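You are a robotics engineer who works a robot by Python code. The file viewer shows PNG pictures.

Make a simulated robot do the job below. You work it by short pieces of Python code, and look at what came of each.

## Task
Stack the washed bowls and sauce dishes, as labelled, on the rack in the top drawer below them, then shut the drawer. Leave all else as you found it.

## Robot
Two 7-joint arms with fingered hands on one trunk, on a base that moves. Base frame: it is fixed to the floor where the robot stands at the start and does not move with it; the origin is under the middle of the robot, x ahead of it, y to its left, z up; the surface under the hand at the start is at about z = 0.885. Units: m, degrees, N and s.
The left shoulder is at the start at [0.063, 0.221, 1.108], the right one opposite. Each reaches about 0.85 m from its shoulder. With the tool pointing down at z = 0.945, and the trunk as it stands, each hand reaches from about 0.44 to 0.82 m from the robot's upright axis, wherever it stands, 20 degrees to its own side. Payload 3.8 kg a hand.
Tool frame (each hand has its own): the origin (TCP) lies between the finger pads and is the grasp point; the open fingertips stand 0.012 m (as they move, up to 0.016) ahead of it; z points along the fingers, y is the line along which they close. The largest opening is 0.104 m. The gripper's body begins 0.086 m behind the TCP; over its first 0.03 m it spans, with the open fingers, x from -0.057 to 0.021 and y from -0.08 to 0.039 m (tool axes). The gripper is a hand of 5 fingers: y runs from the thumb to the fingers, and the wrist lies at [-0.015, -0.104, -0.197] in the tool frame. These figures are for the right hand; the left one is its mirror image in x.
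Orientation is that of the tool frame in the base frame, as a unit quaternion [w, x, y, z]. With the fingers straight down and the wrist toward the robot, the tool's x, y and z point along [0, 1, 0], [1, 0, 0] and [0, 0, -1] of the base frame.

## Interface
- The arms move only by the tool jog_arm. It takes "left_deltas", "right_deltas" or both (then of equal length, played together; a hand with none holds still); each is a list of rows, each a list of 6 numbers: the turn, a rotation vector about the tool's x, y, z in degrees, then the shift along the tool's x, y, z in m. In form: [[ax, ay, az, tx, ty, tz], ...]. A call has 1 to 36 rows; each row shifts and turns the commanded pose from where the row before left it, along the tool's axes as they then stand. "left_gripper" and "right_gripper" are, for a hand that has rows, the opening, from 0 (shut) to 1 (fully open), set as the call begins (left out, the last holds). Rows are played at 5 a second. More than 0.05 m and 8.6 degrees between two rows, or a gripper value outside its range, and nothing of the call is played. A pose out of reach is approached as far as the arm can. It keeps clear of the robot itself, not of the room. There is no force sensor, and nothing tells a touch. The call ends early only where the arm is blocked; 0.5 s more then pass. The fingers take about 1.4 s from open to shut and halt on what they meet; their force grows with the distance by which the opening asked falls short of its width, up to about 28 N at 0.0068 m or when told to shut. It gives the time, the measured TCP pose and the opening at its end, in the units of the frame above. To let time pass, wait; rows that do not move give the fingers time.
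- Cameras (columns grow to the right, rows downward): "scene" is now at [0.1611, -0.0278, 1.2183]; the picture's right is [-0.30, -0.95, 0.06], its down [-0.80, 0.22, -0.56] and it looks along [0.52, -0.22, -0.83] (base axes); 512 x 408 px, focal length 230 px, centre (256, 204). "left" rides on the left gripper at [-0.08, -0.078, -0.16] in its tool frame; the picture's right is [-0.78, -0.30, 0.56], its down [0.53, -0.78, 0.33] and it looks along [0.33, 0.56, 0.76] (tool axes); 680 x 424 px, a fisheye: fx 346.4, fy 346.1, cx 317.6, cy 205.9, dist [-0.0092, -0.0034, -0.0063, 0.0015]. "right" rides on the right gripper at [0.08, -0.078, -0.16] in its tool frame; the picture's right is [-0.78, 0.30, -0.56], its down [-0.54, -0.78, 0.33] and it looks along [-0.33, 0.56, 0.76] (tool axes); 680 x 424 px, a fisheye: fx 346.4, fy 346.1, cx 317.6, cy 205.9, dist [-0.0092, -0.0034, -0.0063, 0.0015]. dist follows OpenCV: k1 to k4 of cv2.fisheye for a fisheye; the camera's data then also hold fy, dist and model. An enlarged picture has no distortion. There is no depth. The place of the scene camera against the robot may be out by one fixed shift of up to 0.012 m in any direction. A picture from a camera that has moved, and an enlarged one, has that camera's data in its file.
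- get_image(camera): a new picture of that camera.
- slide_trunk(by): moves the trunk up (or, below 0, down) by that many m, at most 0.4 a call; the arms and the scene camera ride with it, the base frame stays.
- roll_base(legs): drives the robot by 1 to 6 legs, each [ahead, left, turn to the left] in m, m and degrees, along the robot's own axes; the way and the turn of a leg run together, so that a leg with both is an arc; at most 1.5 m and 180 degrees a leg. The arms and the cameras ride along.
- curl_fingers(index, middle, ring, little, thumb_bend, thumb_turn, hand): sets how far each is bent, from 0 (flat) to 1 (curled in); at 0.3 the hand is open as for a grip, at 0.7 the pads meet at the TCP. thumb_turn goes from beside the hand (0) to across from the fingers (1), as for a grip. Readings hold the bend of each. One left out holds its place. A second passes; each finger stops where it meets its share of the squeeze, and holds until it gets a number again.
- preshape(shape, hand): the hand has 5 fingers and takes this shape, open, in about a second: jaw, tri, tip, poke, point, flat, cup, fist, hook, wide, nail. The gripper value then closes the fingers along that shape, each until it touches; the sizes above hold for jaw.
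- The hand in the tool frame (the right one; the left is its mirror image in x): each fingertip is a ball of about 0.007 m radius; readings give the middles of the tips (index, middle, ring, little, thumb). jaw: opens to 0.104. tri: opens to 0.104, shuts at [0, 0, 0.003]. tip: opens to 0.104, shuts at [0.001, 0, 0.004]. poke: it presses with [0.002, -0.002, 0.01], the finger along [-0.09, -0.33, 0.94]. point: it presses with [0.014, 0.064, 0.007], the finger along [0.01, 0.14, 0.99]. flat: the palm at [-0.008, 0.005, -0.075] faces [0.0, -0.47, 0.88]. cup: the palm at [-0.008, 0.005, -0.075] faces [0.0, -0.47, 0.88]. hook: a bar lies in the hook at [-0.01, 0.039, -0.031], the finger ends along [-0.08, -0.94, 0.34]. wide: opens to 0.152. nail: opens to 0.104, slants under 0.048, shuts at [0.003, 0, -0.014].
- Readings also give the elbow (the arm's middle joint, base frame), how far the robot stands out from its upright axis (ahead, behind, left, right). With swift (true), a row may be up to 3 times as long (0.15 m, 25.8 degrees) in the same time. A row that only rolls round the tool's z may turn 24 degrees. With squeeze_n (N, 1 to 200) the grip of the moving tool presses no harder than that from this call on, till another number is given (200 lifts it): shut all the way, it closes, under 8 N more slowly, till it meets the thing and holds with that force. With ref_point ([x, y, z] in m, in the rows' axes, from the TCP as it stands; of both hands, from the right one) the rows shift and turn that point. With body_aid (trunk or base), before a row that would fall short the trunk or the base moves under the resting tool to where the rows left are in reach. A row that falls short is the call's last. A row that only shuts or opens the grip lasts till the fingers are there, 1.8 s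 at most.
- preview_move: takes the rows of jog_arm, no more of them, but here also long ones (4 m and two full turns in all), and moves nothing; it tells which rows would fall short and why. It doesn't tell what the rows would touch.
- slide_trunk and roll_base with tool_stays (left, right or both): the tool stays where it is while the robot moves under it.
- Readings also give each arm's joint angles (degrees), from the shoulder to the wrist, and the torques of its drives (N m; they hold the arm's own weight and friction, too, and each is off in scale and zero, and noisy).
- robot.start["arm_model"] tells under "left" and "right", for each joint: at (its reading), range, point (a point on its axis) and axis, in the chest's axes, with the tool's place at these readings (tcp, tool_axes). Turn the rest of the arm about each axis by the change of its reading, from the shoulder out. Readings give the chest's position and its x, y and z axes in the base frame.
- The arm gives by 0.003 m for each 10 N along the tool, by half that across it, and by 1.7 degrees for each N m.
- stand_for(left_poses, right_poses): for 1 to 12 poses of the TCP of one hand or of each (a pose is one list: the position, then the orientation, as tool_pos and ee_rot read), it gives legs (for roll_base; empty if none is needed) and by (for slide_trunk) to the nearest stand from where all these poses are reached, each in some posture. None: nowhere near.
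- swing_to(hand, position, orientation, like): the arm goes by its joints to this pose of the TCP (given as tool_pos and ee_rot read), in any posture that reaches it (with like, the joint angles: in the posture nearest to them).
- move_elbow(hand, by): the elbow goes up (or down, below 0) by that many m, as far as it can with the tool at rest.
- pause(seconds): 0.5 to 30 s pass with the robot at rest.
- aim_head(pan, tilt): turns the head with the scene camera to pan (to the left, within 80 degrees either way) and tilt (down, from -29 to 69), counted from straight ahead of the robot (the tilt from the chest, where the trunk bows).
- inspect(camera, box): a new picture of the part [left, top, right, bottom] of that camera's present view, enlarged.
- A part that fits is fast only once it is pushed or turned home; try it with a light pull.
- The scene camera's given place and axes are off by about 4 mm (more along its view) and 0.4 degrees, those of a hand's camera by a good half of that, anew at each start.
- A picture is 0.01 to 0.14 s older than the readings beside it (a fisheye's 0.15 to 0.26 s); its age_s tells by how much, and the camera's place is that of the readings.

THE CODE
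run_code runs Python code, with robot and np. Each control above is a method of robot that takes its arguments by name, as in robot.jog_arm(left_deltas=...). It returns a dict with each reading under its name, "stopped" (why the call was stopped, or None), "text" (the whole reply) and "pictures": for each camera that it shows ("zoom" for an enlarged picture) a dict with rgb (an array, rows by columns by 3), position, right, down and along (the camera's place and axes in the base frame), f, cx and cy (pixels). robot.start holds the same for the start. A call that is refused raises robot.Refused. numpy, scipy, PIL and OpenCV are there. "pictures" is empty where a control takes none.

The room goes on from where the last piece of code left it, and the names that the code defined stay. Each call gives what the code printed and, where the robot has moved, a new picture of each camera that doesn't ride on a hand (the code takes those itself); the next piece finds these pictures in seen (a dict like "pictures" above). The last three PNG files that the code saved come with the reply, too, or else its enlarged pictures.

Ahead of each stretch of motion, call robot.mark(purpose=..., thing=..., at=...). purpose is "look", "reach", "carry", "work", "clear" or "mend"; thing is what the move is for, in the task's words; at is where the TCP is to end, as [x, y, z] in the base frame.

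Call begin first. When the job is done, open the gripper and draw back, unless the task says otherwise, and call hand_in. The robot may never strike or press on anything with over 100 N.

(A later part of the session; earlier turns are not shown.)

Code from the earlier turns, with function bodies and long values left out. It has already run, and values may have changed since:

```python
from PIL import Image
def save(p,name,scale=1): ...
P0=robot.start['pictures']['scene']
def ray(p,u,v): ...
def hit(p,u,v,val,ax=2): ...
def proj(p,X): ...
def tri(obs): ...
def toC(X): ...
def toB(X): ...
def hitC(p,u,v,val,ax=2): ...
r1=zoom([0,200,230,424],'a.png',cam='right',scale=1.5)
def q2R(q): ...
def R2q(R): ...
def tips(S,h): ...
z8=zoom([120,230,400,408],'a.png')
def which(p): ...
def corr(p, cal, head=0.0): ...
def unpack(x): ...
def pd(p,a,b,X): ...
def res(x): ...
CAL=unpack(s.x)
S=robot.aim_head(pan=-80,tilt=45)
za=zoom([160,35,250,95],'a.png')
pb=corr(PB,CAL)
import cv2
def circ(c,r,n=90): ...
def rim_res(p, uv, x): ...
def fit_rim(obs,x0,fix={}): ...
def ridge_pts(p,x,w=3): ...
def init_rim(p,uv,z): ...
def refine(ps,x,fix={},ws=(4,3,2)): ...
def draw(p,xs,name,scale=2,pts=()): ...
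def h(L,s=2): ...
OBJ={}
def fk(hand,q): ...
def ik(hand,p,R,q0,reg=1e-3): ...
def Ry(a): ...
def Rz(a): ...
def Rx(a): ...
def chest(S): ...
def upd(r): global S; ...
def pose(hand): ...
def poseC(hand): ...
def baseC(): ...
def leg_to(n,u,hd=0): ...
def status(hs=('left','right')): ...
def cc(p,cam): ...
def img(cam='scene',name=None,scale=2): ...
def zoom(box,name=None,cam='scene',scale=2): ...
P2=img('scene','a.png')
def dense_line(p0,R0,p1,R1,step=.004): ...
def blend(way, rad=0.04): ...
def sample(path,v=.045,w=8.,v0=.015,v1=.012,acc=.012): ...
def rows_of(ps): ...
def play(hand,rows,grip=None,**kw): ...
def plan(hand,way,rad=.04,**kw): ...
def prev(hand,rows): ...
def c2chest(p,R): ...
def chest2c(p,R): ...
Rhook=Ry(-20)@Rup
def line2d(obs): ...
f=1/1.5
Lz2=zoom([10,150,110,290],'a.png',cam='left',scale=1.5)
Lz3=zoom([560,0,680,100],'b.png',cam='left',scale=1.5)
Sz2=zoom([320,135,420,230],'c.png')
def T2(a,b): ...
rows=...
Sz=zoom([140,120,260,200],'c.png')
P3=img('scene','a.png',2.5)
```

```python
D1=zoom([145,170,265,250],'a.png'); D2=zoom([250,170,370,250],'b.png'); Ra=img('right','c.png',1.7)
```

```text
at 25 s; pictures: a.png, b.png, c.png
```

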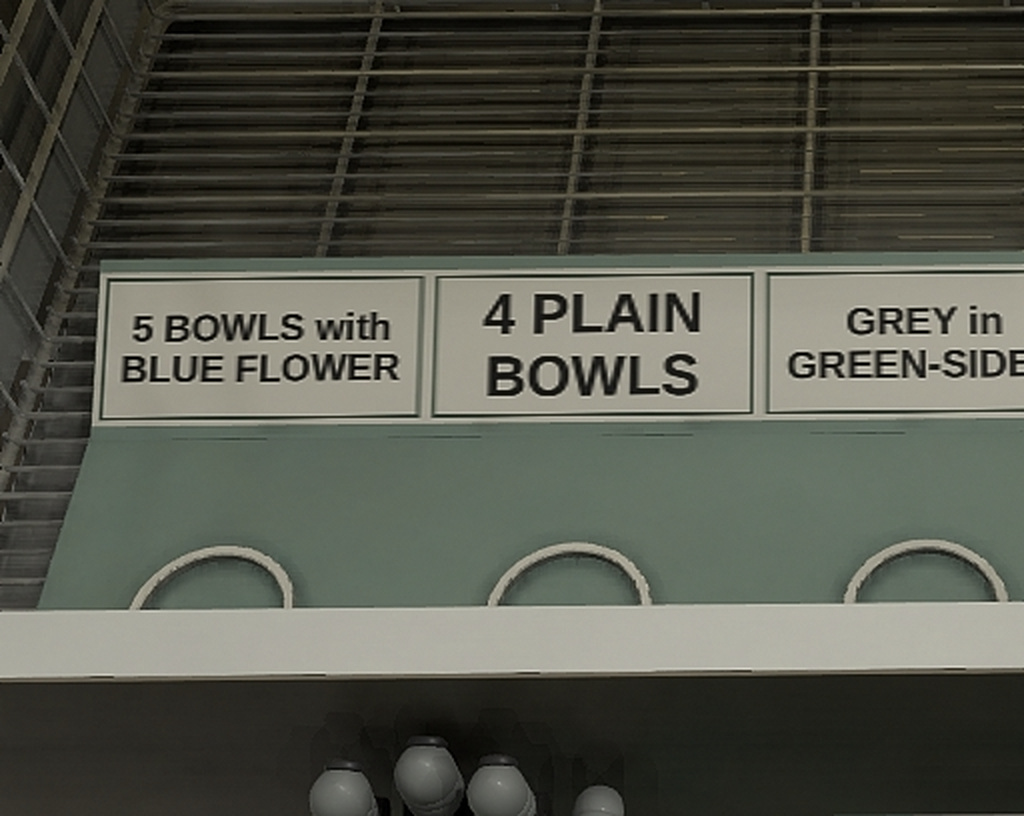

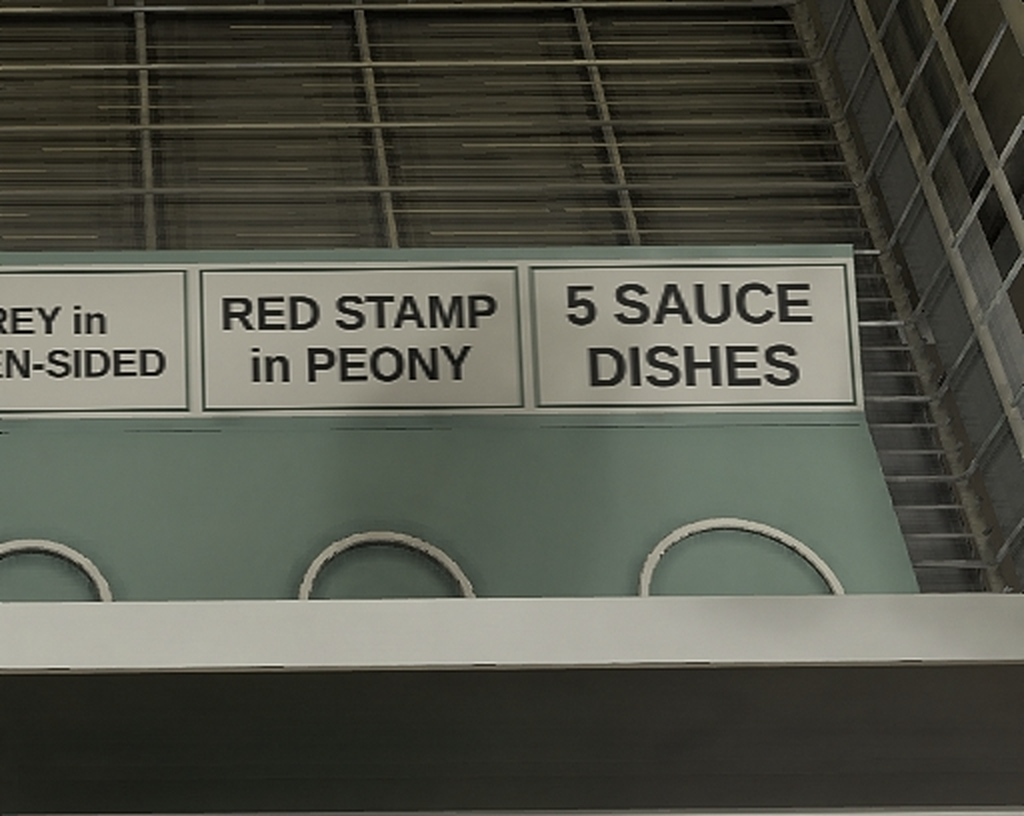

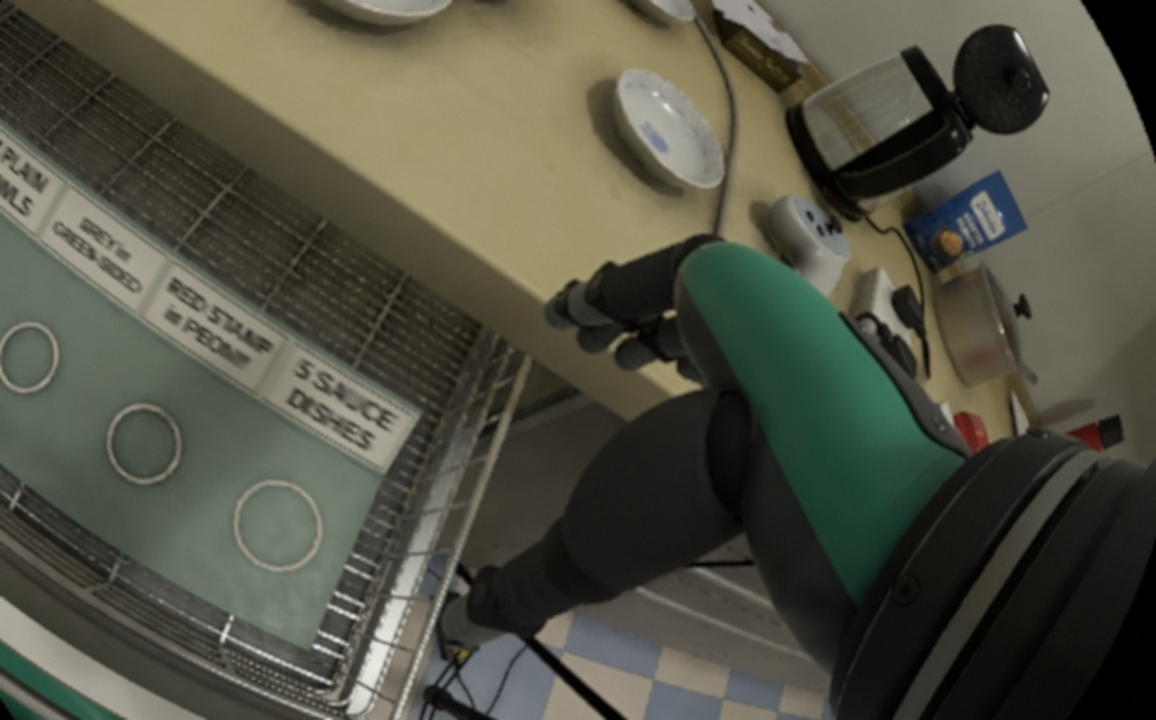

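```python
Rz1=zoom([0,170,270,424],'a.png',cam='right',scale=1.7); Rz2=zoom([0,60,140,240],'b.png',cam='right',scale=1.7); D3=zoom([330,135,470,275],'c.png')
```

```text
at 25 s; pictures: a.png, b.png, c.png
```

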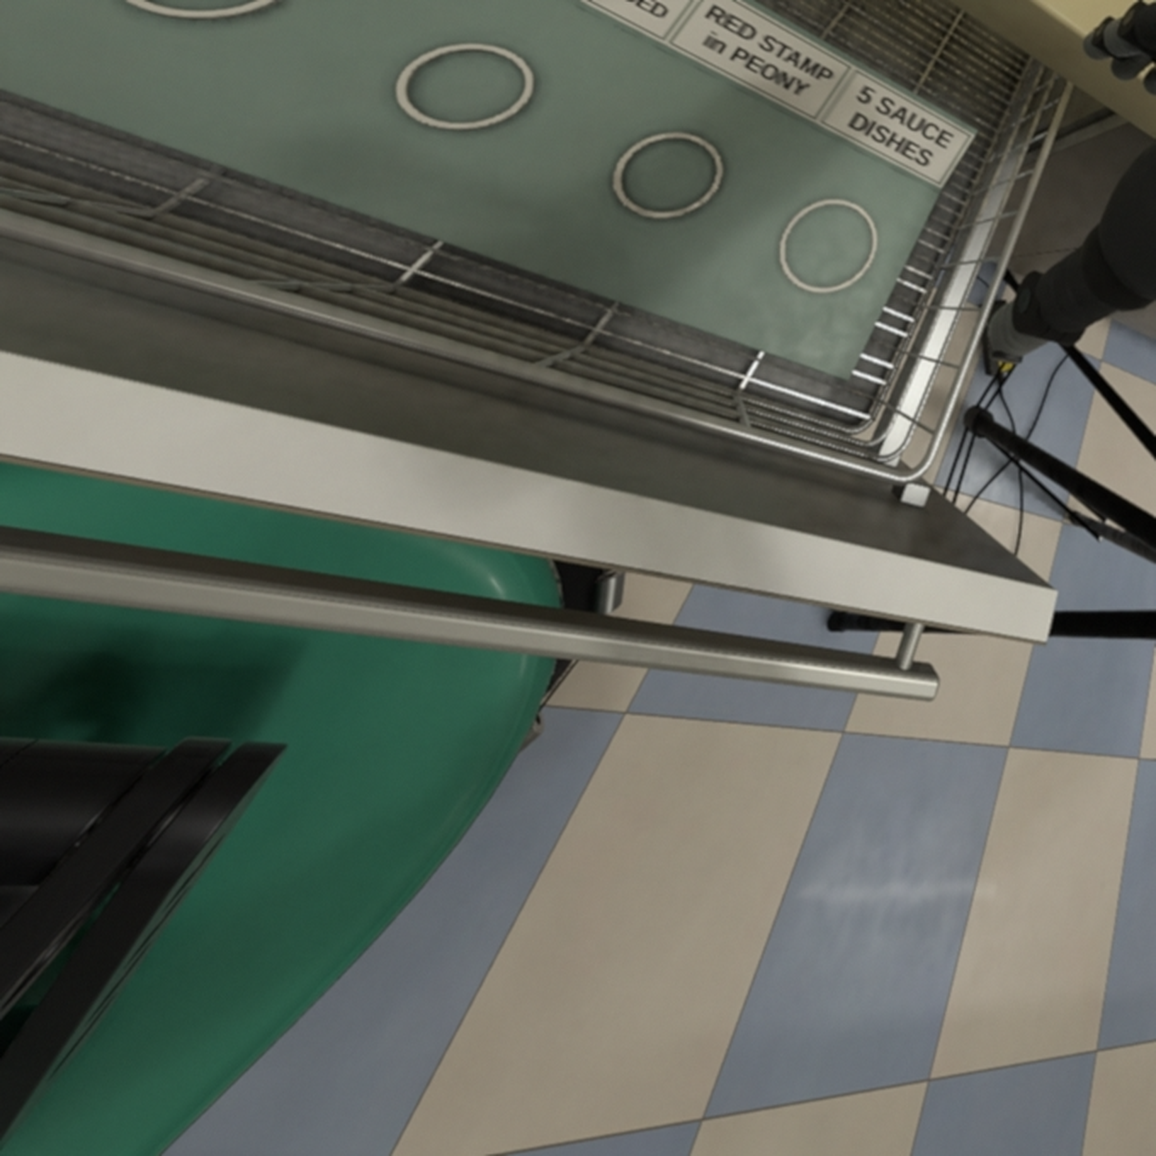

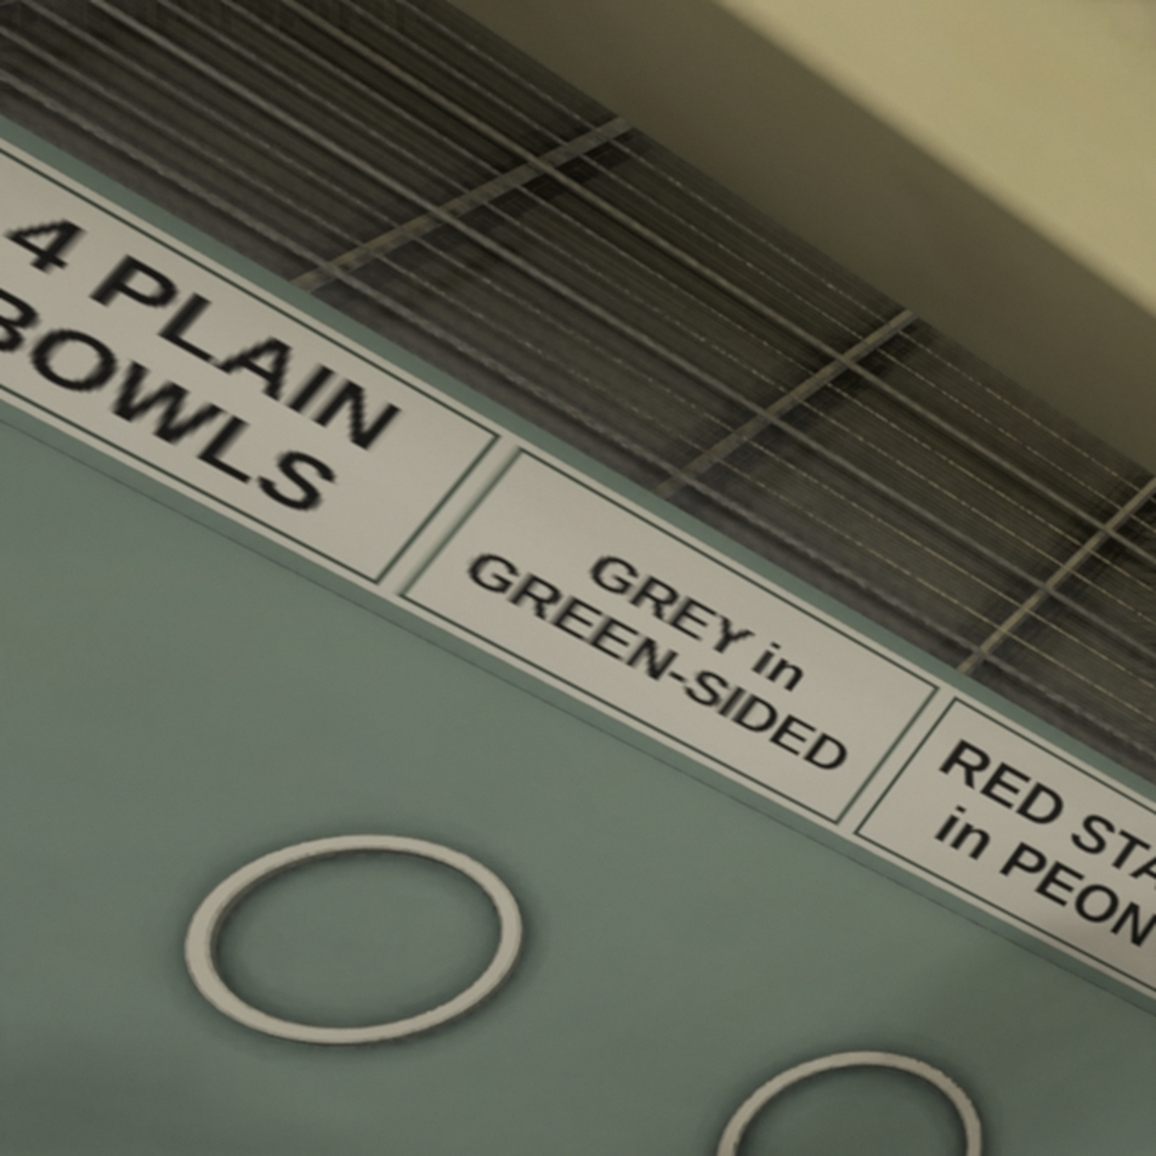

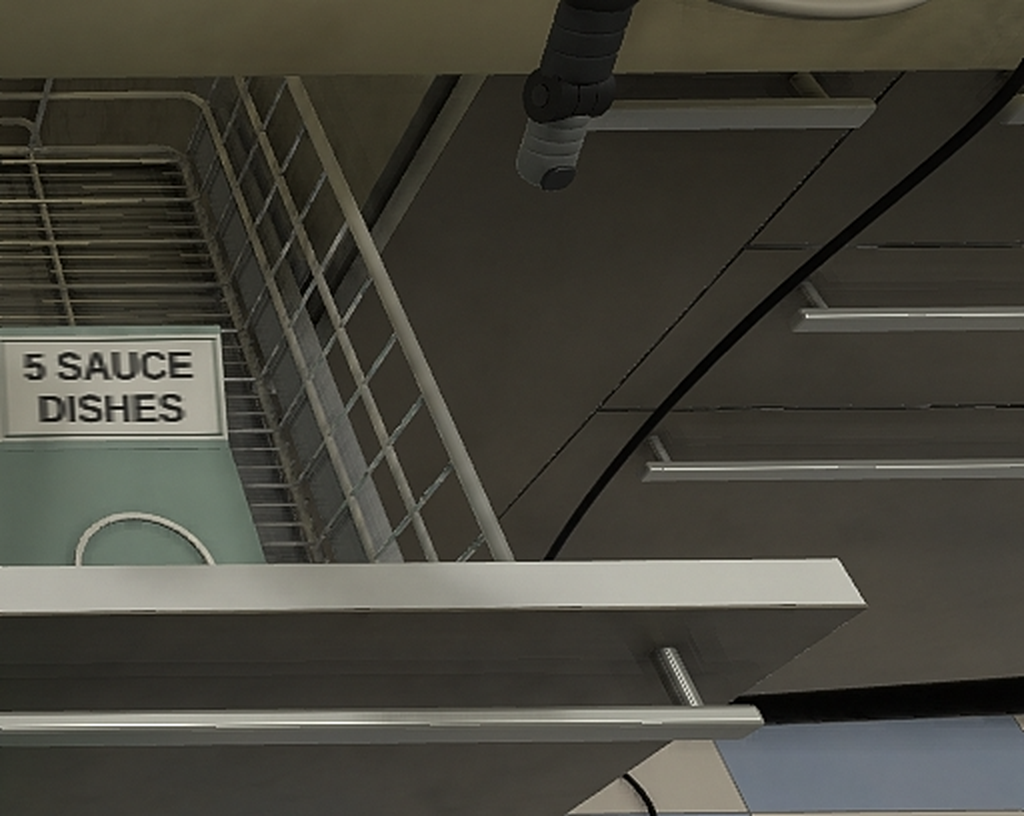

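```python
g=1/1.7
RING={}
RING[3]=fit_rim([(Rz2,h([(198,945),(370,842),(512,925),(340,1036),(260,865),(440,1010)],1.7)),(D1,h([(849,598),(925,544),(1003,595),(875,558),(975,560)]))],[.34,.19,.6,.027])
RING[4]=fit_rim([(Rz1,h([(616,180),(675,135),(720,170),(660,215)],1.7)),(D2,h([(303,595),(380,535),(470,592),(330,550),(435,550)]))],[.34,.06,.6,.027])
RING[5]=fit_rim([(Rz1,h([(782,250),(835,201),(875,240),(822,292)],1.7)),(D2,h([(644,592),(725,523),(838,590),(670,540),(790,543)]))],[.34,-.06,.6,.035])
zr=np.mean([RING[k][0][2] for k in (3,4,5)])
RING[2]=fit_rim([(D1,h([(492,602),(578,548),(647,600),(525,562),(620,560)]))],[.34,.31,zr,.027],{2:zr,3:RING[3][0][3]})
RING[1]=fit_rim([(D1,h([(135,606),(228,551),(289,602),(175,567),(268,565)]))],[.34,.43,zr,.027],{2:zr,3:RING[3][0][3]})
for k in sorted(RING): print(k,RING[k])
print('sign top R',T2((Rz1,978*g,132*g),(D2,853/2,244/2)))
print('sign bottom R',T2((Rz1,940*g,190*g),(D2,864/2,422/2)))
print('front top outer',T2((Rz1,1048*g,642*g),(D3,867/2,603/2)))
print('front top inner',T2((Rz1,1057*g,591*g),(D3,837/2,558/2)))
print('bar end',T2((Rz1,936*g,690*g),(D3,762/2,718/2)))
print('mat front',hitC(Rz1,849*g,379*g,zr-.003),hitC(Rz1,0,92*g,zr-.003))
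print('basket top side',[hitC(Rz1,1072*g,85*g,z) for z in (.7,.75)],[hitC(D3,292/2,78/2,z) for z in (.7,.75)])
print('basket top front',[hitC(Rz1,540*g,370*g,z) for z in (.7,.75)])
Kz=zoom([170,340,350,408],'a.png')
print([hitC(Rz1,287*g,745*g,z) for z in (.3,.4,.5)])
```

```text
1 (array([0.3662, 0.4472, 0.6048, 0.0282]), 0.39879314575937463)
2 (array([0.3666, 0.3181, 0.6048, 0.0282]), 0.3143899465339911)
3 (array([0.3675, 0.1909, 0.6056, 0.0282]), 1.4459104765952615)
4 (array([0.3657, 0.0601, 0.6065, 0.0305]), 0.3506452165756665)
5 (array([ 0.3664, -0.0692,  0.6023,  0.0356]), 0.49787740187776286)
sign top R (array([ 0.5103, -0.1337,  0.635 ]), [array([0.4, 0.7]), array([-1.6, -0.8])])
sign bottom R (array([ 0.4532, -0.1353,  0.5953]), [array([0.6, 1. ]), array([-2.6, -1.1])])
front top outer (array([ 0.2249, -0.2153,  0.8255]), [array([0.9, 0.7]), array([-1.5,  0.1])])
front top inner (array([ 0.242 , -0.2139,  0.8258]), [array([1.2, 0.9]), array([-2. ,  0.2])])
bar end (array([ 0.1962, -0.182 ,  0.7995]), [array([1.5, 1.5]), array([-2.6, -0.1])])
mat front [ 0.2846 -0.133   0.6018] [0.281  0.3179 0.6018]
basket top side [array([ 0.5776, -0.1825,  0.7   ]), array([ 0.5428, -0.1607,  0.75  ])] [array([ 0.647 , -0.1918,  0.7   ]), array([ 0.5865, -0.1563,  0.75  ])]
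basket top front [array([0.25  , 0.0365, 0.7   ]), array([0.2568, 0.0306, 0.75  ])]
[array([-0.0541,  0.0585,  0.3   ]), array([-0.0091,  0.0498,  0.4   ]), array([0.0359, 0.0412, 0.5   ])]
at 25 s; pictures: a.png
```

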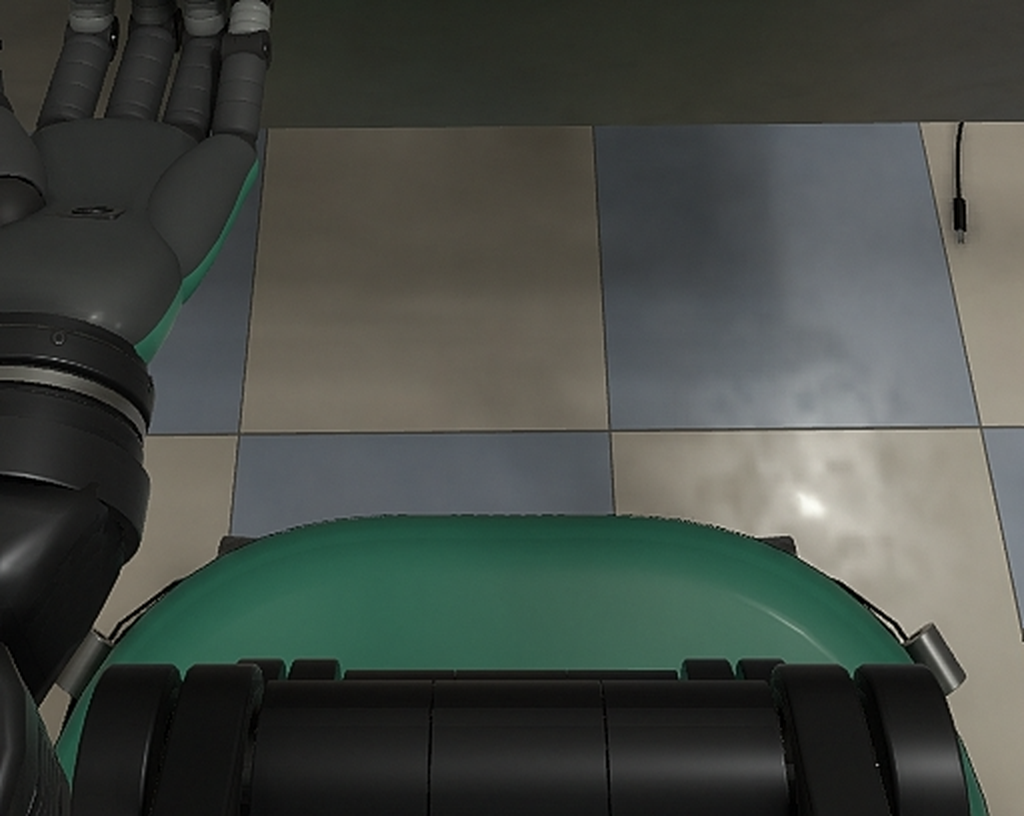

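```python
for d in (.22,.25,.28,.31,.34,.38,.42):
    print(d,robot.preview_move(right_deltas=[[0,0,0,.04,d,0]])['text'].split('\n')[:-1]); 
print(robot.preview_move(right_deltas=[[0,0,0,.04,.3,0]]))
print('knee',T2((Rz1,287*g,745*g),(Kz,930/2,668/2)))
print(toC(Kz['position']),[hitC(Kz,256,681/2,z) for z in (.3,.5,.7)],[hitC(Kz,256,516/2,z) for z in (.1,.2,.3)])
```

```text
0.22 ['every row is in reach']
0.25 ['every row is in reach']
0.28 ['right hand would fall short: row 1 (row 1: the arm is stretched; short by 0.024 m and 0.0 degrees; the last pose is in reach with the trunk moved by -0.1 m; with body_aid the robot looks for a place from which the rows are in reach)']
0.31 ['right hand would fall short: row 1 (row 1: the arm is stretched; short by 0.055 m and 0.0 degrees; no clear posture reaches the last pose from here; it does with the base 0.1 m ahead and 0.0 to the left; with body_aid the robot looks for a place from which the rows are in reach)']
0.34 ['right hand would fall short: row 1 (row 1: the arm is stretched; short by 0.085 m and 0.0 degrees; no clear posture reaches the last pose from here; it does with the base 0.1 m ahead and 0.0 to the left and the trunk moved by -0.15; with body_aid the robot looks for a place from which the rows are in reach)']
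0.38 ['right hand would fall short: row 1 (row 1: the arm is stretched; short by 0.125 m and 0.0 degrees; no clear posture reaches the last pose from here; it does with the base 0.2 m ahead and 0.0 to the left; with body_aid the robot looks for a place from which the rows are in reach)']
0.42 ['right hand would fall short: row 1 (row 1: the arm is stretched; short by 0.166 m and 0.0 degrees; no clear posture reaches the last pose from here; it does with the base 0.2 m ahead and 0.0 to the left and the trunk moved by -0.15; with body_aid the robot looks for a place from which the rows are in reach)']
{'stopped': None, 'text': 'right hand would fall short: row 1 (row 1: the arm is stretched; short by 0.046 m and 0.0 degrees; no clear posture reaches the last pose from here; it does with the base 0.1 m ahead and 0.0 to the left; with body_aid the robot looks for a place from which the rows are in reach)\nright fingertips at the last pose, as now bent (base frame): [[0.706, -0.219, 0.935], [0.703, -0.235, 0.934], [0.699, -0.252, 0.938], [0.693, -0.266, 0.957], [0.591, -0.196, 0.936]]', 'right hand would fall short': 'row 1 (row 1: the arm is stretched; short by 0.046 m and 0.0 degrees; no clear posture reaches the last pose from here; it does with the base 0.1 m ahead and 0.0 to the left; with body_aid the robot looks for a place from which the rows are in reach)', 'right fingertips at the last pose, as now bent (base frame)': [[0.706, -0.219, 0.935], [0.703, -0.235, 0.934], [0.699, -0.252, 0.938], [0.693, -0.266, 0.957], [0.591, -0.196, 0.936]], 'pictures': {}}
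knee (array([0.0207, 0.0188, 0.5109]), [array([ 5.2, 34.4]), array([-31., -25.])])
[0.0126 0.1807 1.224 ] [array([-0.0033,  0.1736,  0.3   ]), array([0.0002, 0.1751, 0.5   ]), array([0.0036, 0.1767, 0.7   ])] [array([0.0867, 0.1703, 0.1   ]), array([0.0801, 0.1712, 0.2   ]), array([0.0735, 0.1721, 0.3   ])]
at 25 s; pictures: scene
```

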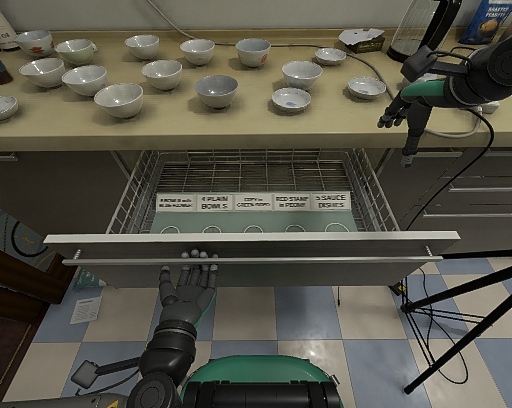

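```python
robot.mark(purpose='look',thing='bowl and sauce dish far right, and the way to them')
upd(robot.aim_head(pan=-50,tilt=35)); PT=img('scene','a.png',2.5)
```

```text
at 27 s; pictures: scene, a.png
```

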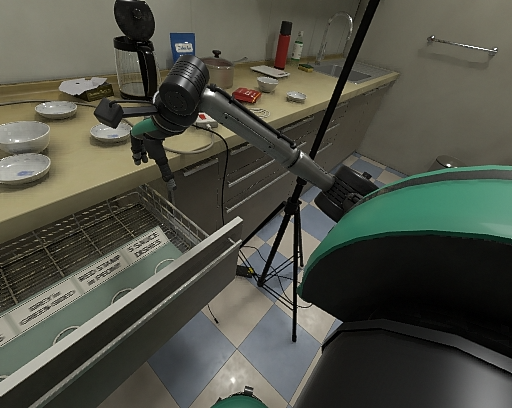

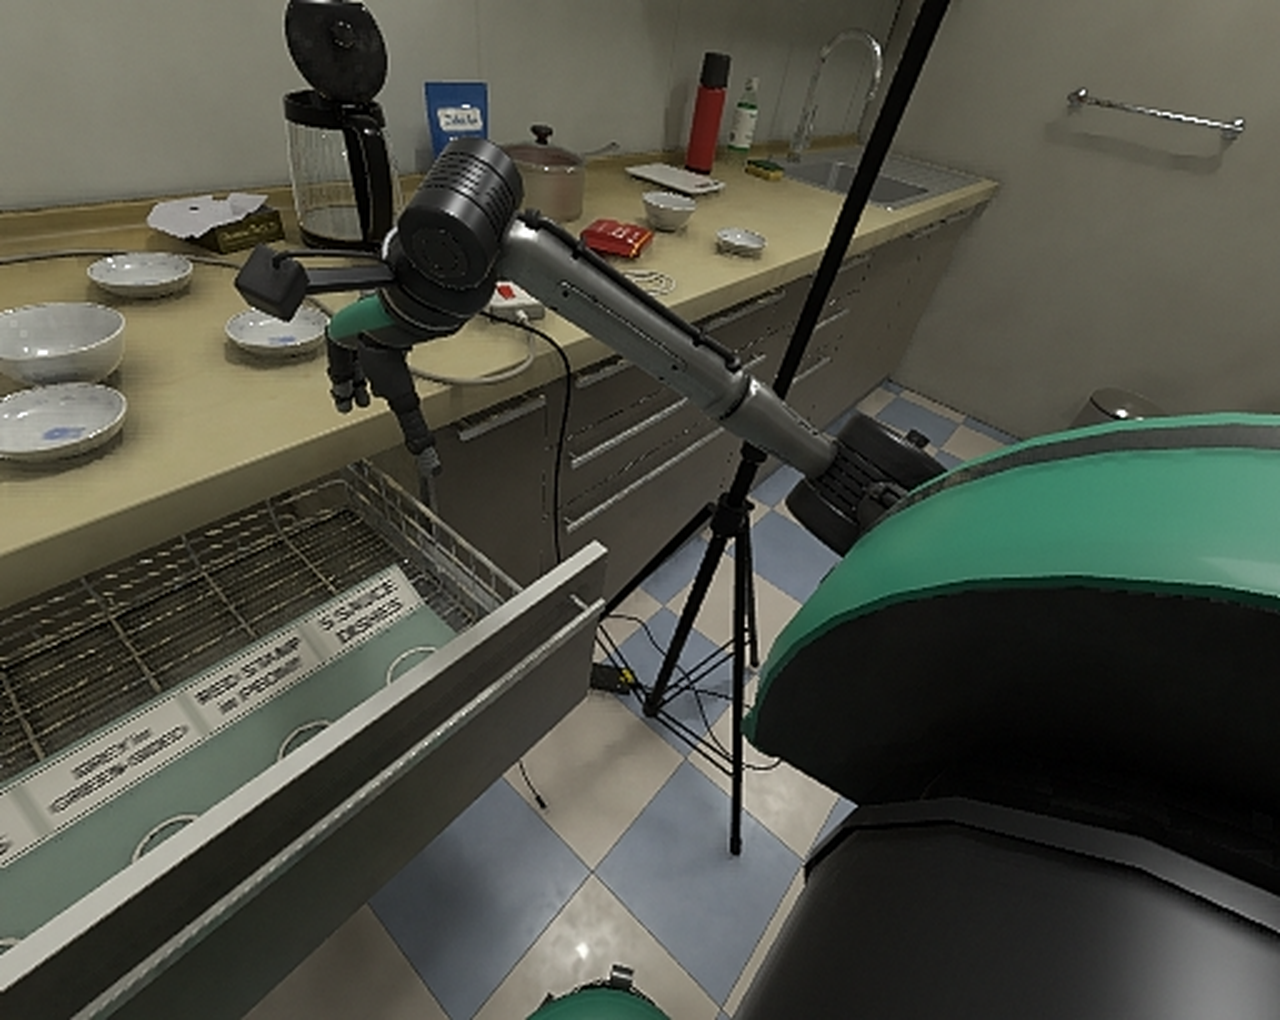

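```python
k=1/2.5
print('footA',hitC(PT,735*k,853*k,0),hitC(P3,1018*k,980*k,0))
print('footB',hitC(P2,757/2,520/2,0))
print('footC',hitC(PT,754*k,668*k,0))
print('hub',T2((PT,650*k,712*k),(P3,1012*k,772*k)))
print('bin',hitC(PT,1120*k,400*k,.3),'wall',hitC(PT,890*k,380*k,0),hitC(PT,1010*k,440*k,0))
print('counter end',hitC(PT,998*k,185*k,.885))
zt=zoom([230,50,330,125],'a.png'); zt2=zoom([290,40,410,110],'b.png'); zt3=zoom([230,150,350,350],'c.png')
```

```text
footA [-0.0374 -0.4276  0.    ] [-0.0388 -0.4333  0.    ]
footB [ 0.5331 -0.5037  0.    ]
footC [ 0.1608 -0.8248  0.    ]
hub (array([ 0.2554, -0.489 ,  0.1016]), [array([-0.1, -0.2]), array([0. , 0.4])])
bin [-0.3047 -2.7442  0.3   ] wall [ 0.5335 -2.7316  0.    ] [-0.0582 -2.6697  0.    ]
counter end [ 0.4698 -2.6511  0.885 ]
at 27 s; pictures: a.png, b.png, c.png
```

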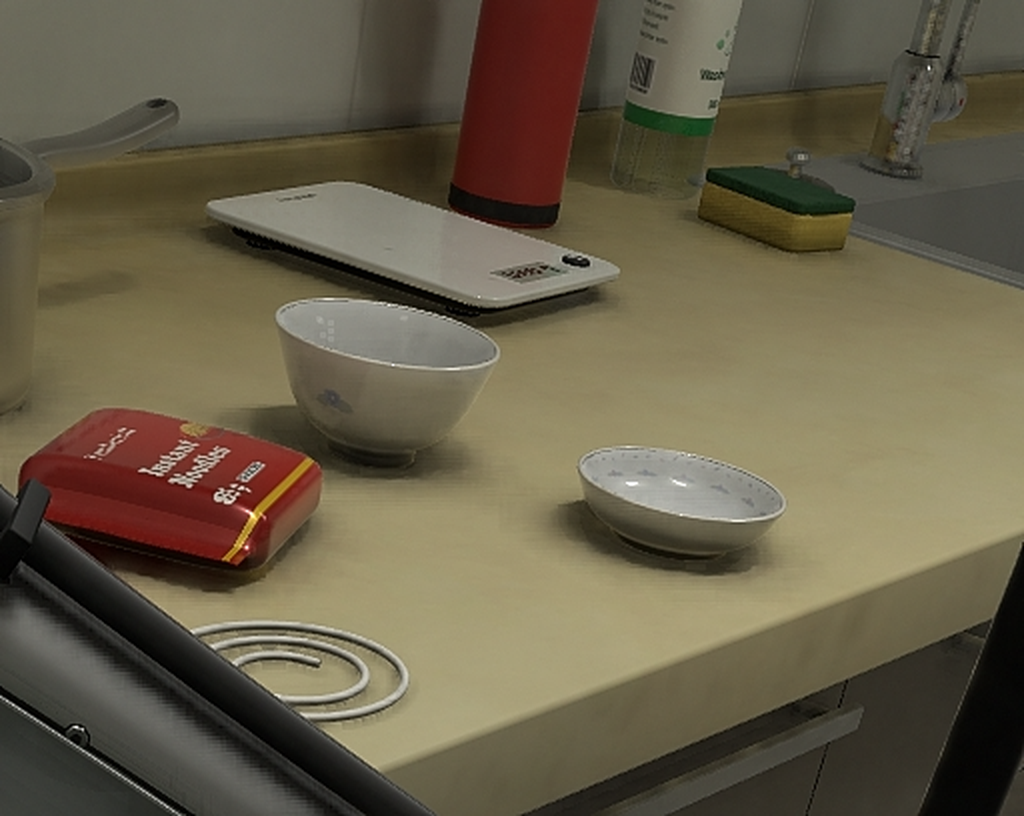

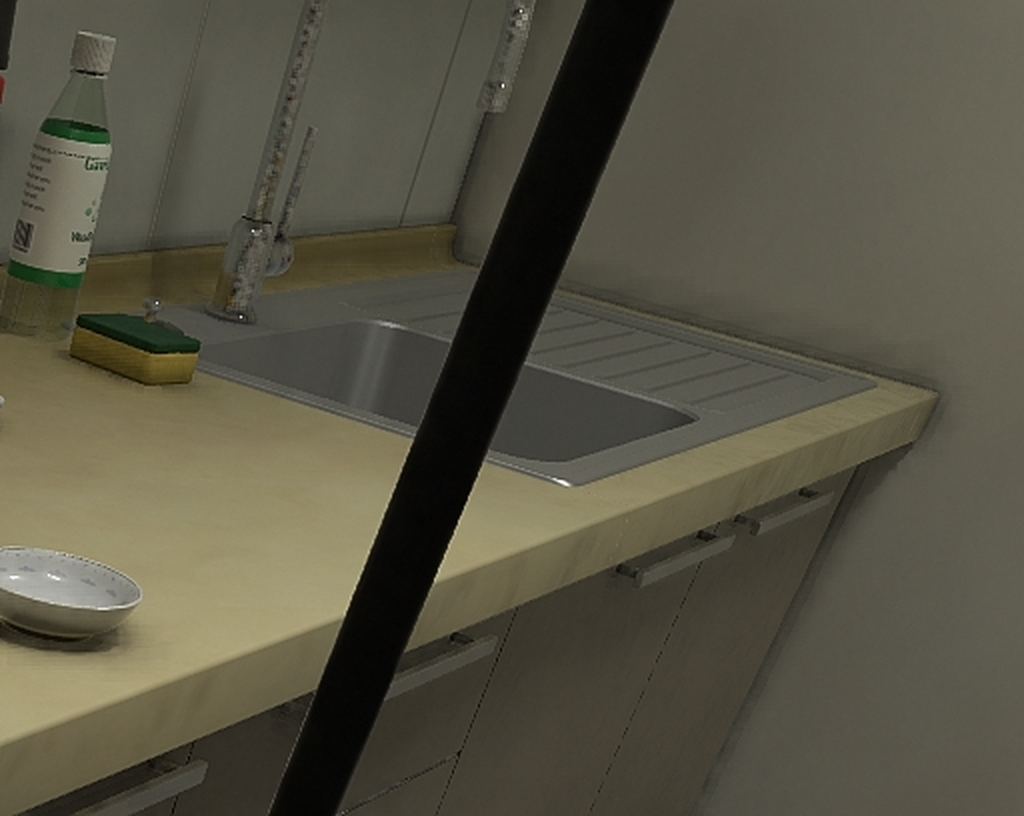

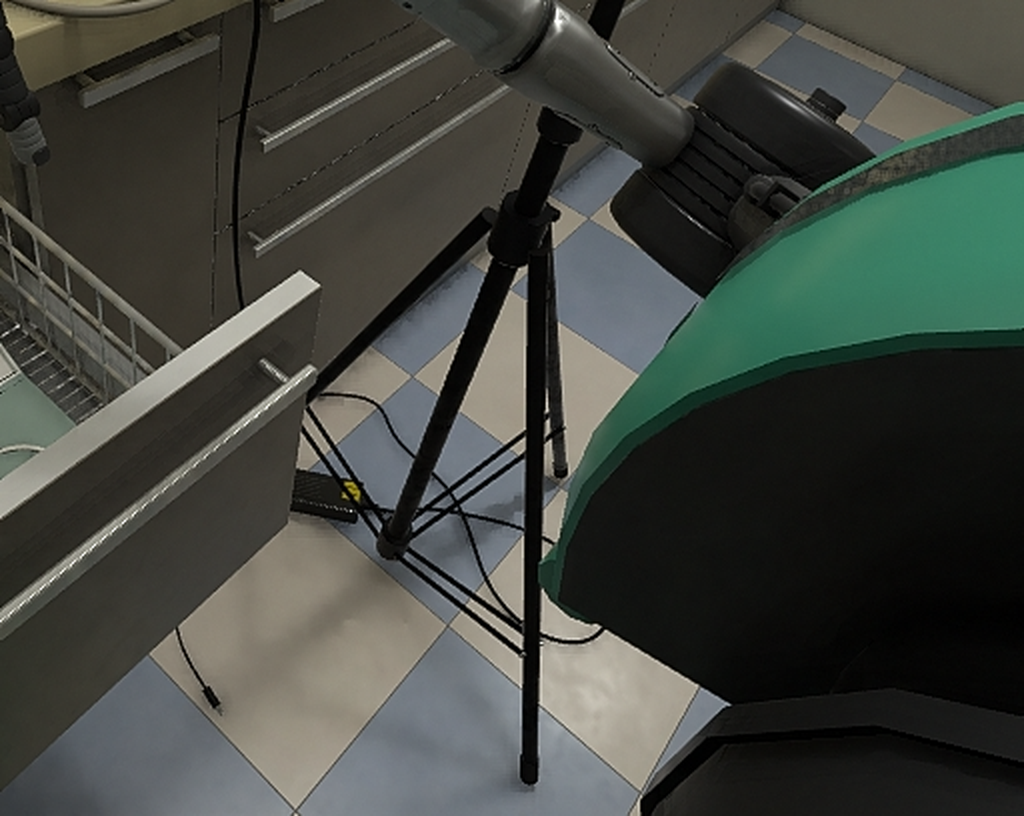

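```python
p0c=corr(P0,CAL); r1c=corr(r1,CAL)
print('collar',T2((zt3,522/2,228/2),(p0c,463,298)))
print('hub',T2((zt3,391/2,545/2),(r1c,768/1.5,516/1.5)))
print('footB',T2((P2,757/2,520/2),(p0c,333,268)))
for z in (.6,.9,1.2): 
    # pole plane test
    pass
for p,uv in [(PT,(935*k,0)),(PT,(782*k,385*k)),(PT,(730*k,515*k)),(pb,(630/2,0)),(pb,(597/2,105/2))]:
    o,d=ray(p,*uv); o=toC(o);d=toC(d); t=(-.5-o[1])/d[1]; print(o+t*d, o+(-.6-o[1])/d[1]*d)
zac=corr(za|{'cam':'scene'},CAL)
for nm,obs,z in [('Rb',[(zt,h([(278,318),(350,299),(497,354),(430,371),(330,356)])),(zac,h([(158,228),(270,196),(492,275),(400,306),(250,288)]))],.943),('dR',[(zt,h([(580,465),(635,448),(784,507),(720,521),(630,505)]))],.911)]:
    x=init_rim(*obs[0],z); x,e,n=refine([o[0] for o in obs[:1]],x,{2:z},ws=(2,2)); OBJ[nm]=x; print(nm,x,e,n)
```

```text
collar (array([ 0.2385, -0.523 ,  0.6664]), [array([-4. ,  2.7]), array([5.1, 0.8])])
hub (array([ 0.2678, -0.5174,  0.0569]), [array([-0.4,  0.4]), array([0.4, 0.5])])
footB (array([ 0.5296, -0.4933,  0.0144]), [array([-0.6, -0.4]), array([0.6, 0.4])])
[ 0.1969 -0.5     1.2664] [ 0.2317 -0.6     1.2706]
[ 0.2139 -0.5     0.9172] [ 0.2516 -0.6     0.8637]
[ 0.2251 -0.5     0.6963] [ 0.2647 -0.6     0.6063]
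[ 0.2015 -0.5     1.2055] [ 0.2229 -0.6     1.1994]
[ 0.2048 -0.5     1.1386] [ 0.2269 -0.6     1.1173]
Rb [ 0.7172 -0.9195  0.943   0.0539] 0.2240198435697507 [88]
dR [ 0.5697 -0.9722  0.911   0.0497] 0.184880472526287 [83]
at 27 s; pictures: none, as the robot has not moved
```

```python
def hand_pts(hand,fingers=True):
    m=1 if hand=='right' else -1
    a=np.array([0,.6018,.7987]); e1=np.array([1.,0,0]); e2=np.cross(a,e1); W=np.array([-.015,-.1044,-.1973]); out={}
    ring=lambda s,r,n=16:[W+a*s+r*(np.cos(t)*e1+np.sin(t)*e2) for t in np.linspace(0,2*np.pi,n,endpoint=False)]
    out['wrist']=np.array(sum([ring(s,r) for s,r in [(-.045,.03),(-.035,.036),(-.01,.037),(.015,.04),(.04,.037),(.06,.037),(.085,.036),(.1,.032)]],[]))
    cpos=np.array([.08,-.078,-.16]); rt=np.array([-.78,.30,-.56]); dn=np.array([-.54,-.78,.33]); al=np.array([-.33,.56,.76])
    out['cam']=np.array([cpos+rt*i*.017+dn*j*.017+al*k for i in(-1,1) for j in(-1,1) for k in(0,-.025)]+[cpos-al*.04]+[cpos*t+(1-t)*(W+a*.04)-al*.015 for t in(.4,.6,.8)])
    for k in out: out[k]=out[k]*[m,1,1]
    return out
def overlay(p,groups,name,scale=2):
    im=cv2.resize(np.asarray(p['rgb']).astype('uint8'),None,fx=scale,fy=scale,interpolation=cv2.INTER_CUBIC)
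    for X,col in zip(groups,[(255,0,0),(0,255,0),(0,128,255),(255,255,0),(255,0,255),(0,255,255)]*5):
        for q in proj(p,X)*scale:
            if abs(q).max()<1e4: cv2.circle(im,(int(q[0]),int(q[1])),2,col,-1)
    Image.fromarray(im).save(name)
zr_=zoom([80,40,230,200]); p,R=pose('right'); overlay(zr_,[p+X@R.T for X in hand_pts('right').values()],'a.png')
p=np.array(robot.start['left_tool_pos']);R=q2R(robot.start['left_ee_rot']); overlay(corr(z8,CAL),[p+X@R.T for X in hand_pts('left').values()],'b.png')
```

```text
at 27 s; pictures: a.png, b.png
```

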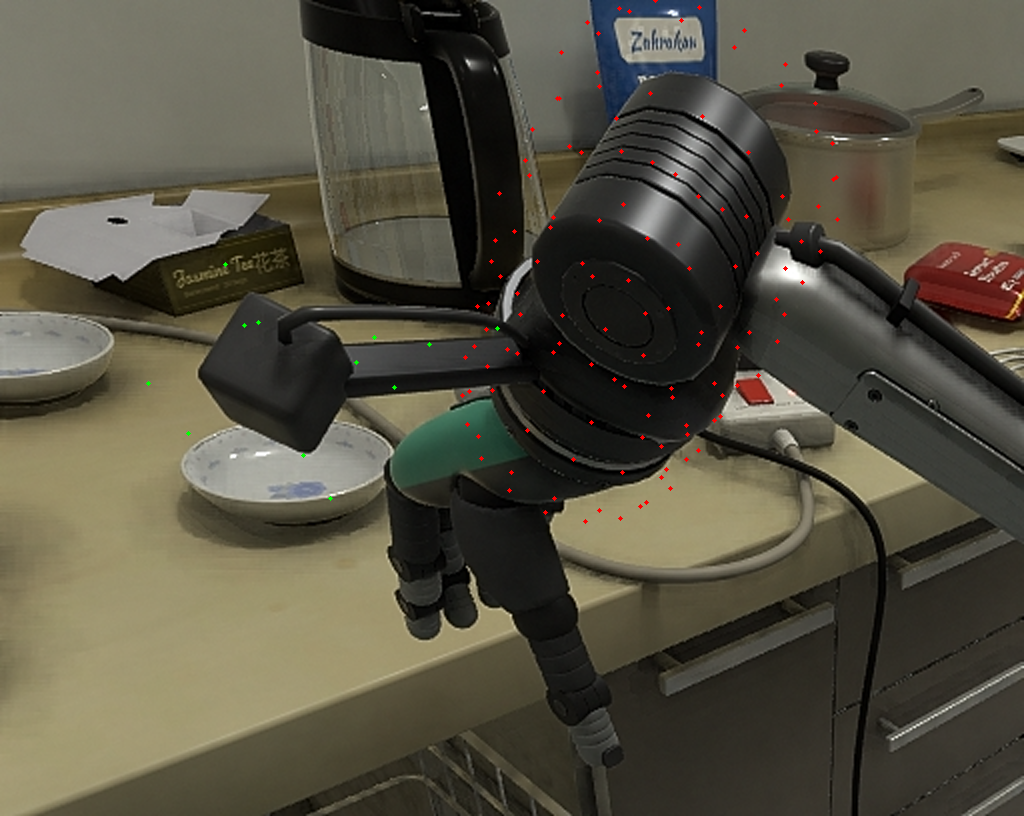

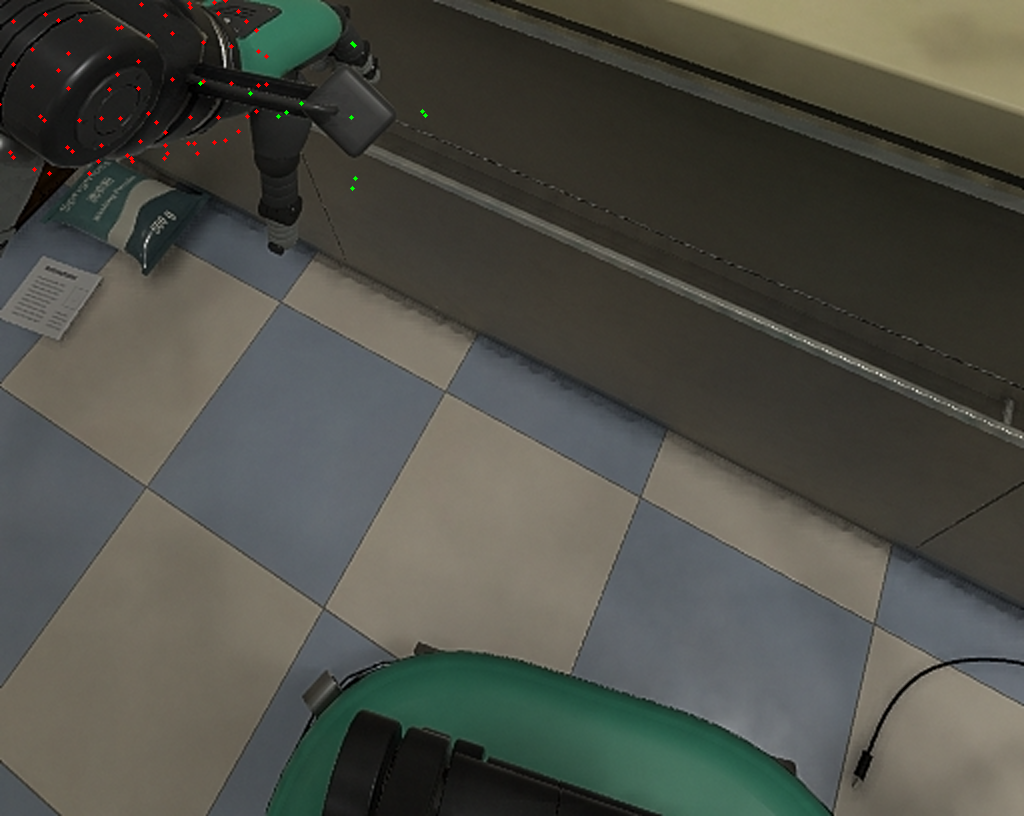

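```python
def line2u(obs):
    Am=[];b=[]
    for p,u,v in obs:
        o,d=ray(p,u,v);o=toC(o)[[1,2]];d=toC(d)[[1,2]];d/=np.linalg.norm(d); nn=np.array([-d[1],d[0]]); Am.append(nn);b.append(nn@o)
    x=np.linalg.lstsq(np.array(Am),np.array(b),rcond=None)[0]; return x,(np.array(Am)@x-b)*1000
zb_=zoom([120,175,250,290],'a.png')
print('top wire',line2u([(Rz1,1072*g,85*g),(Rz1,945*g,435*g),(D3,292/2,78/2),(D3,505/2,560/2)]))
for nm,a,b in [('bottom',185,160),('bottom2',312,560),('w1',203,105),('w1b',368,560),('w2',238,78),('w2b',433,560)]:
    print(nm,[hitC(D3,a/2,b/2,z)[1].round(3) for z in (.59,.64,.69,.74)])
for nm,a,b in [('bottom',1030,62),('bottom2',872,415),('w1',1041,66),('w1b',884,440),('w2',1057,75),('w2b',905,445)]:
    print(nm,[hitC(Rz1,a*g,b*g,z)[1].round(3) for z in (.59,.64,.69,.74)])
print('paper',[hitC(P2,a/2,b/2,0)[:2].round(2) for a,b in [(155,597),(203,593),(192,640),(141,647)]])
print('bag',[hitC(P2,a/2,b/2,0.01)[:2].round(2) for a,b in [(165,522),(250,521),(237,573),(146,578)]])
print('door',[hitC(P2,a/2,b/2,0.0)[:2].round(2) for a,b in [(120,607),(163,517),(58,690),(30,740)]])
print('wheels',[(hitC(P2,a/2,b/2,0.12)[:2]-baseC()[:2]).round(2) for a,b in [(362,762),(420,714),(620,716),(678,762)]])
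```

```text
top wire (array([-0.1714,  0.7289]), array([-1.369 ,  1.4162, -0.0753,  0.0271]))
bottom [np.float64(-0.172), np.float64(-0.145), np.float64(-0.117), np.float64(-0.089)]
bottom2 [np.float64(-0.166), np.float64(-0.139), np.float64(-0.111), np.float64(-0.084)]
w1 [np.float64(-0.199), np.float64(-0.169), np.float64(-0.139), np.float64(-0.109)]
w1b [np.float64(-0.196), np.float64(-0.166), np.float64(-0.137), np.float64(-0.107)]
w2 [np.float64(-0.231), np.float64(-0.199), np.float64(-0.166), np.float64(-0.134)]
w2b [np.float64(-0.231), np.float64(-0.199), np.float64(-0.166), np.float64(-0.134)]
bottom [np.float64(-0.166), np.float64(-0.151), np.float64(-0.135), np.float64(-0.12)]
bottom2 [np.float64(-0.167), np.float64(-0.151), np.float64(-0.136), np.float64(-0.12)]
w1 [np.float64(-0.181), np.float64(-0.164), np.float64(-0.147), np.float64(-0.131)]
w1b [np.float64(-0.185), np.float64(-0.167), np.float64(-0.15), np.float64(-0.133)]
w2 [np.float64(-0.206), np.float64(-0.187), np.float64(-0.167), np.float64(-0.148)]
w2b [np.float64(-0.204), np.float64(-0.184), np.float64(-0.165), np.float64(-0.146)]
paper [array([0.34, 1.1 ]), array([0.35, 0.98]), array([0.24, 0.96]), array([0.23, 1.08])]
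bag [array([0.54, 1.15]), array([0.54, 0.92]), array([0.4, 0.9]), array([0.39, 1.13])]
door [array([0.32, 1.17]), array([0.56, 1.17]), array([0.14, 1.23]), array([0.05, 1.23])]
wheels [array([0.16, 0.29]), array([0.23, 0.19]), array([ 0.23, -0.21]), array([ 0.15, -0.31])]
at 27 s; pictures: a.png
```

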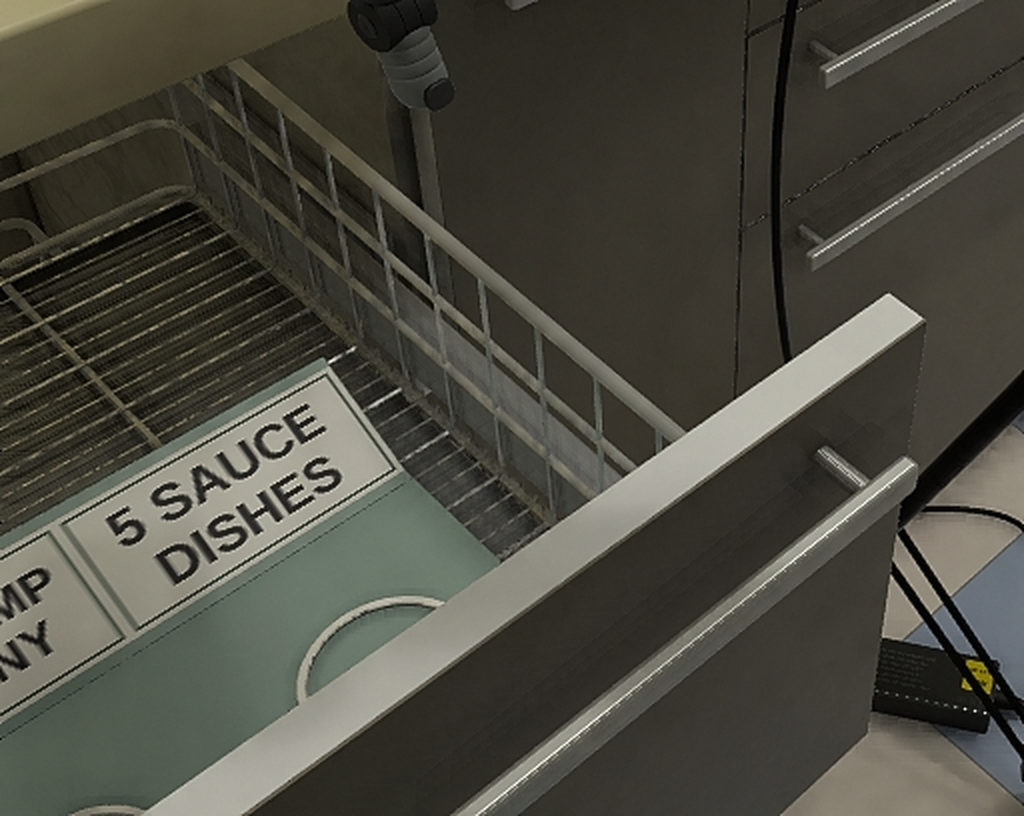

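```python
H1=zoom([230,120,470,400],'a.png',cam='right',scale=1.7)
p,R=pose('right'); print(proj(H1,tips(S,'right'))*1.7)
def hitT(pic,hand,u,v,val,ax=0):
    p,R=pose(hand); o,d=ray(pic,u,v); o=R.T@(o-p); d=R.T@d; return o+(val-o[ax])/d[ax]*d
# rectified side view on the plane x=0.003
def sideview(pic,hand,name,x=.003):
    p,R=pose(hand); ys=np.linspace(-.1,.1,1000); zs=np.linspace(-.12,.03,750); Y,Zz=np.meshgrid(ys,zs)
    X=np.stack([np.full_like(Y,x),Y,Zz],-1).reshape(-1,3)@R.T+p; uv=proj(pic,X).reshape(750,1000,2).astype('float32')-.5
    im=cv2.remap(np.asarray(pic['rgb']).astype('uint8'),uv[...,0],uv[...,1],cv2.INTER_CUBIC)
    im=np.clip(im.astype(float)*1.6,0,255).astype('uint8')
    for i in range(0,1000,50): cv2.line(im,(i,0),(i,749),(255,255,0) if i==500 else (90,90,160),1)
    for i in range(0,750,50): cv2.line(im,(0,i),(999,i),(255,255,0) if i==600 else (90,90,160),1)
    Image.fromarray(im).save(name)
sideview(H1,'right','b.png')
```

```text
[[474.897  264.9053]
 [540.7083 311.8222]
 [624.3803 350.8029]
 [745.9573 374.2952]
 [268.2134 957.8813]]
at 27 s; pictures: a.png, b.png
```

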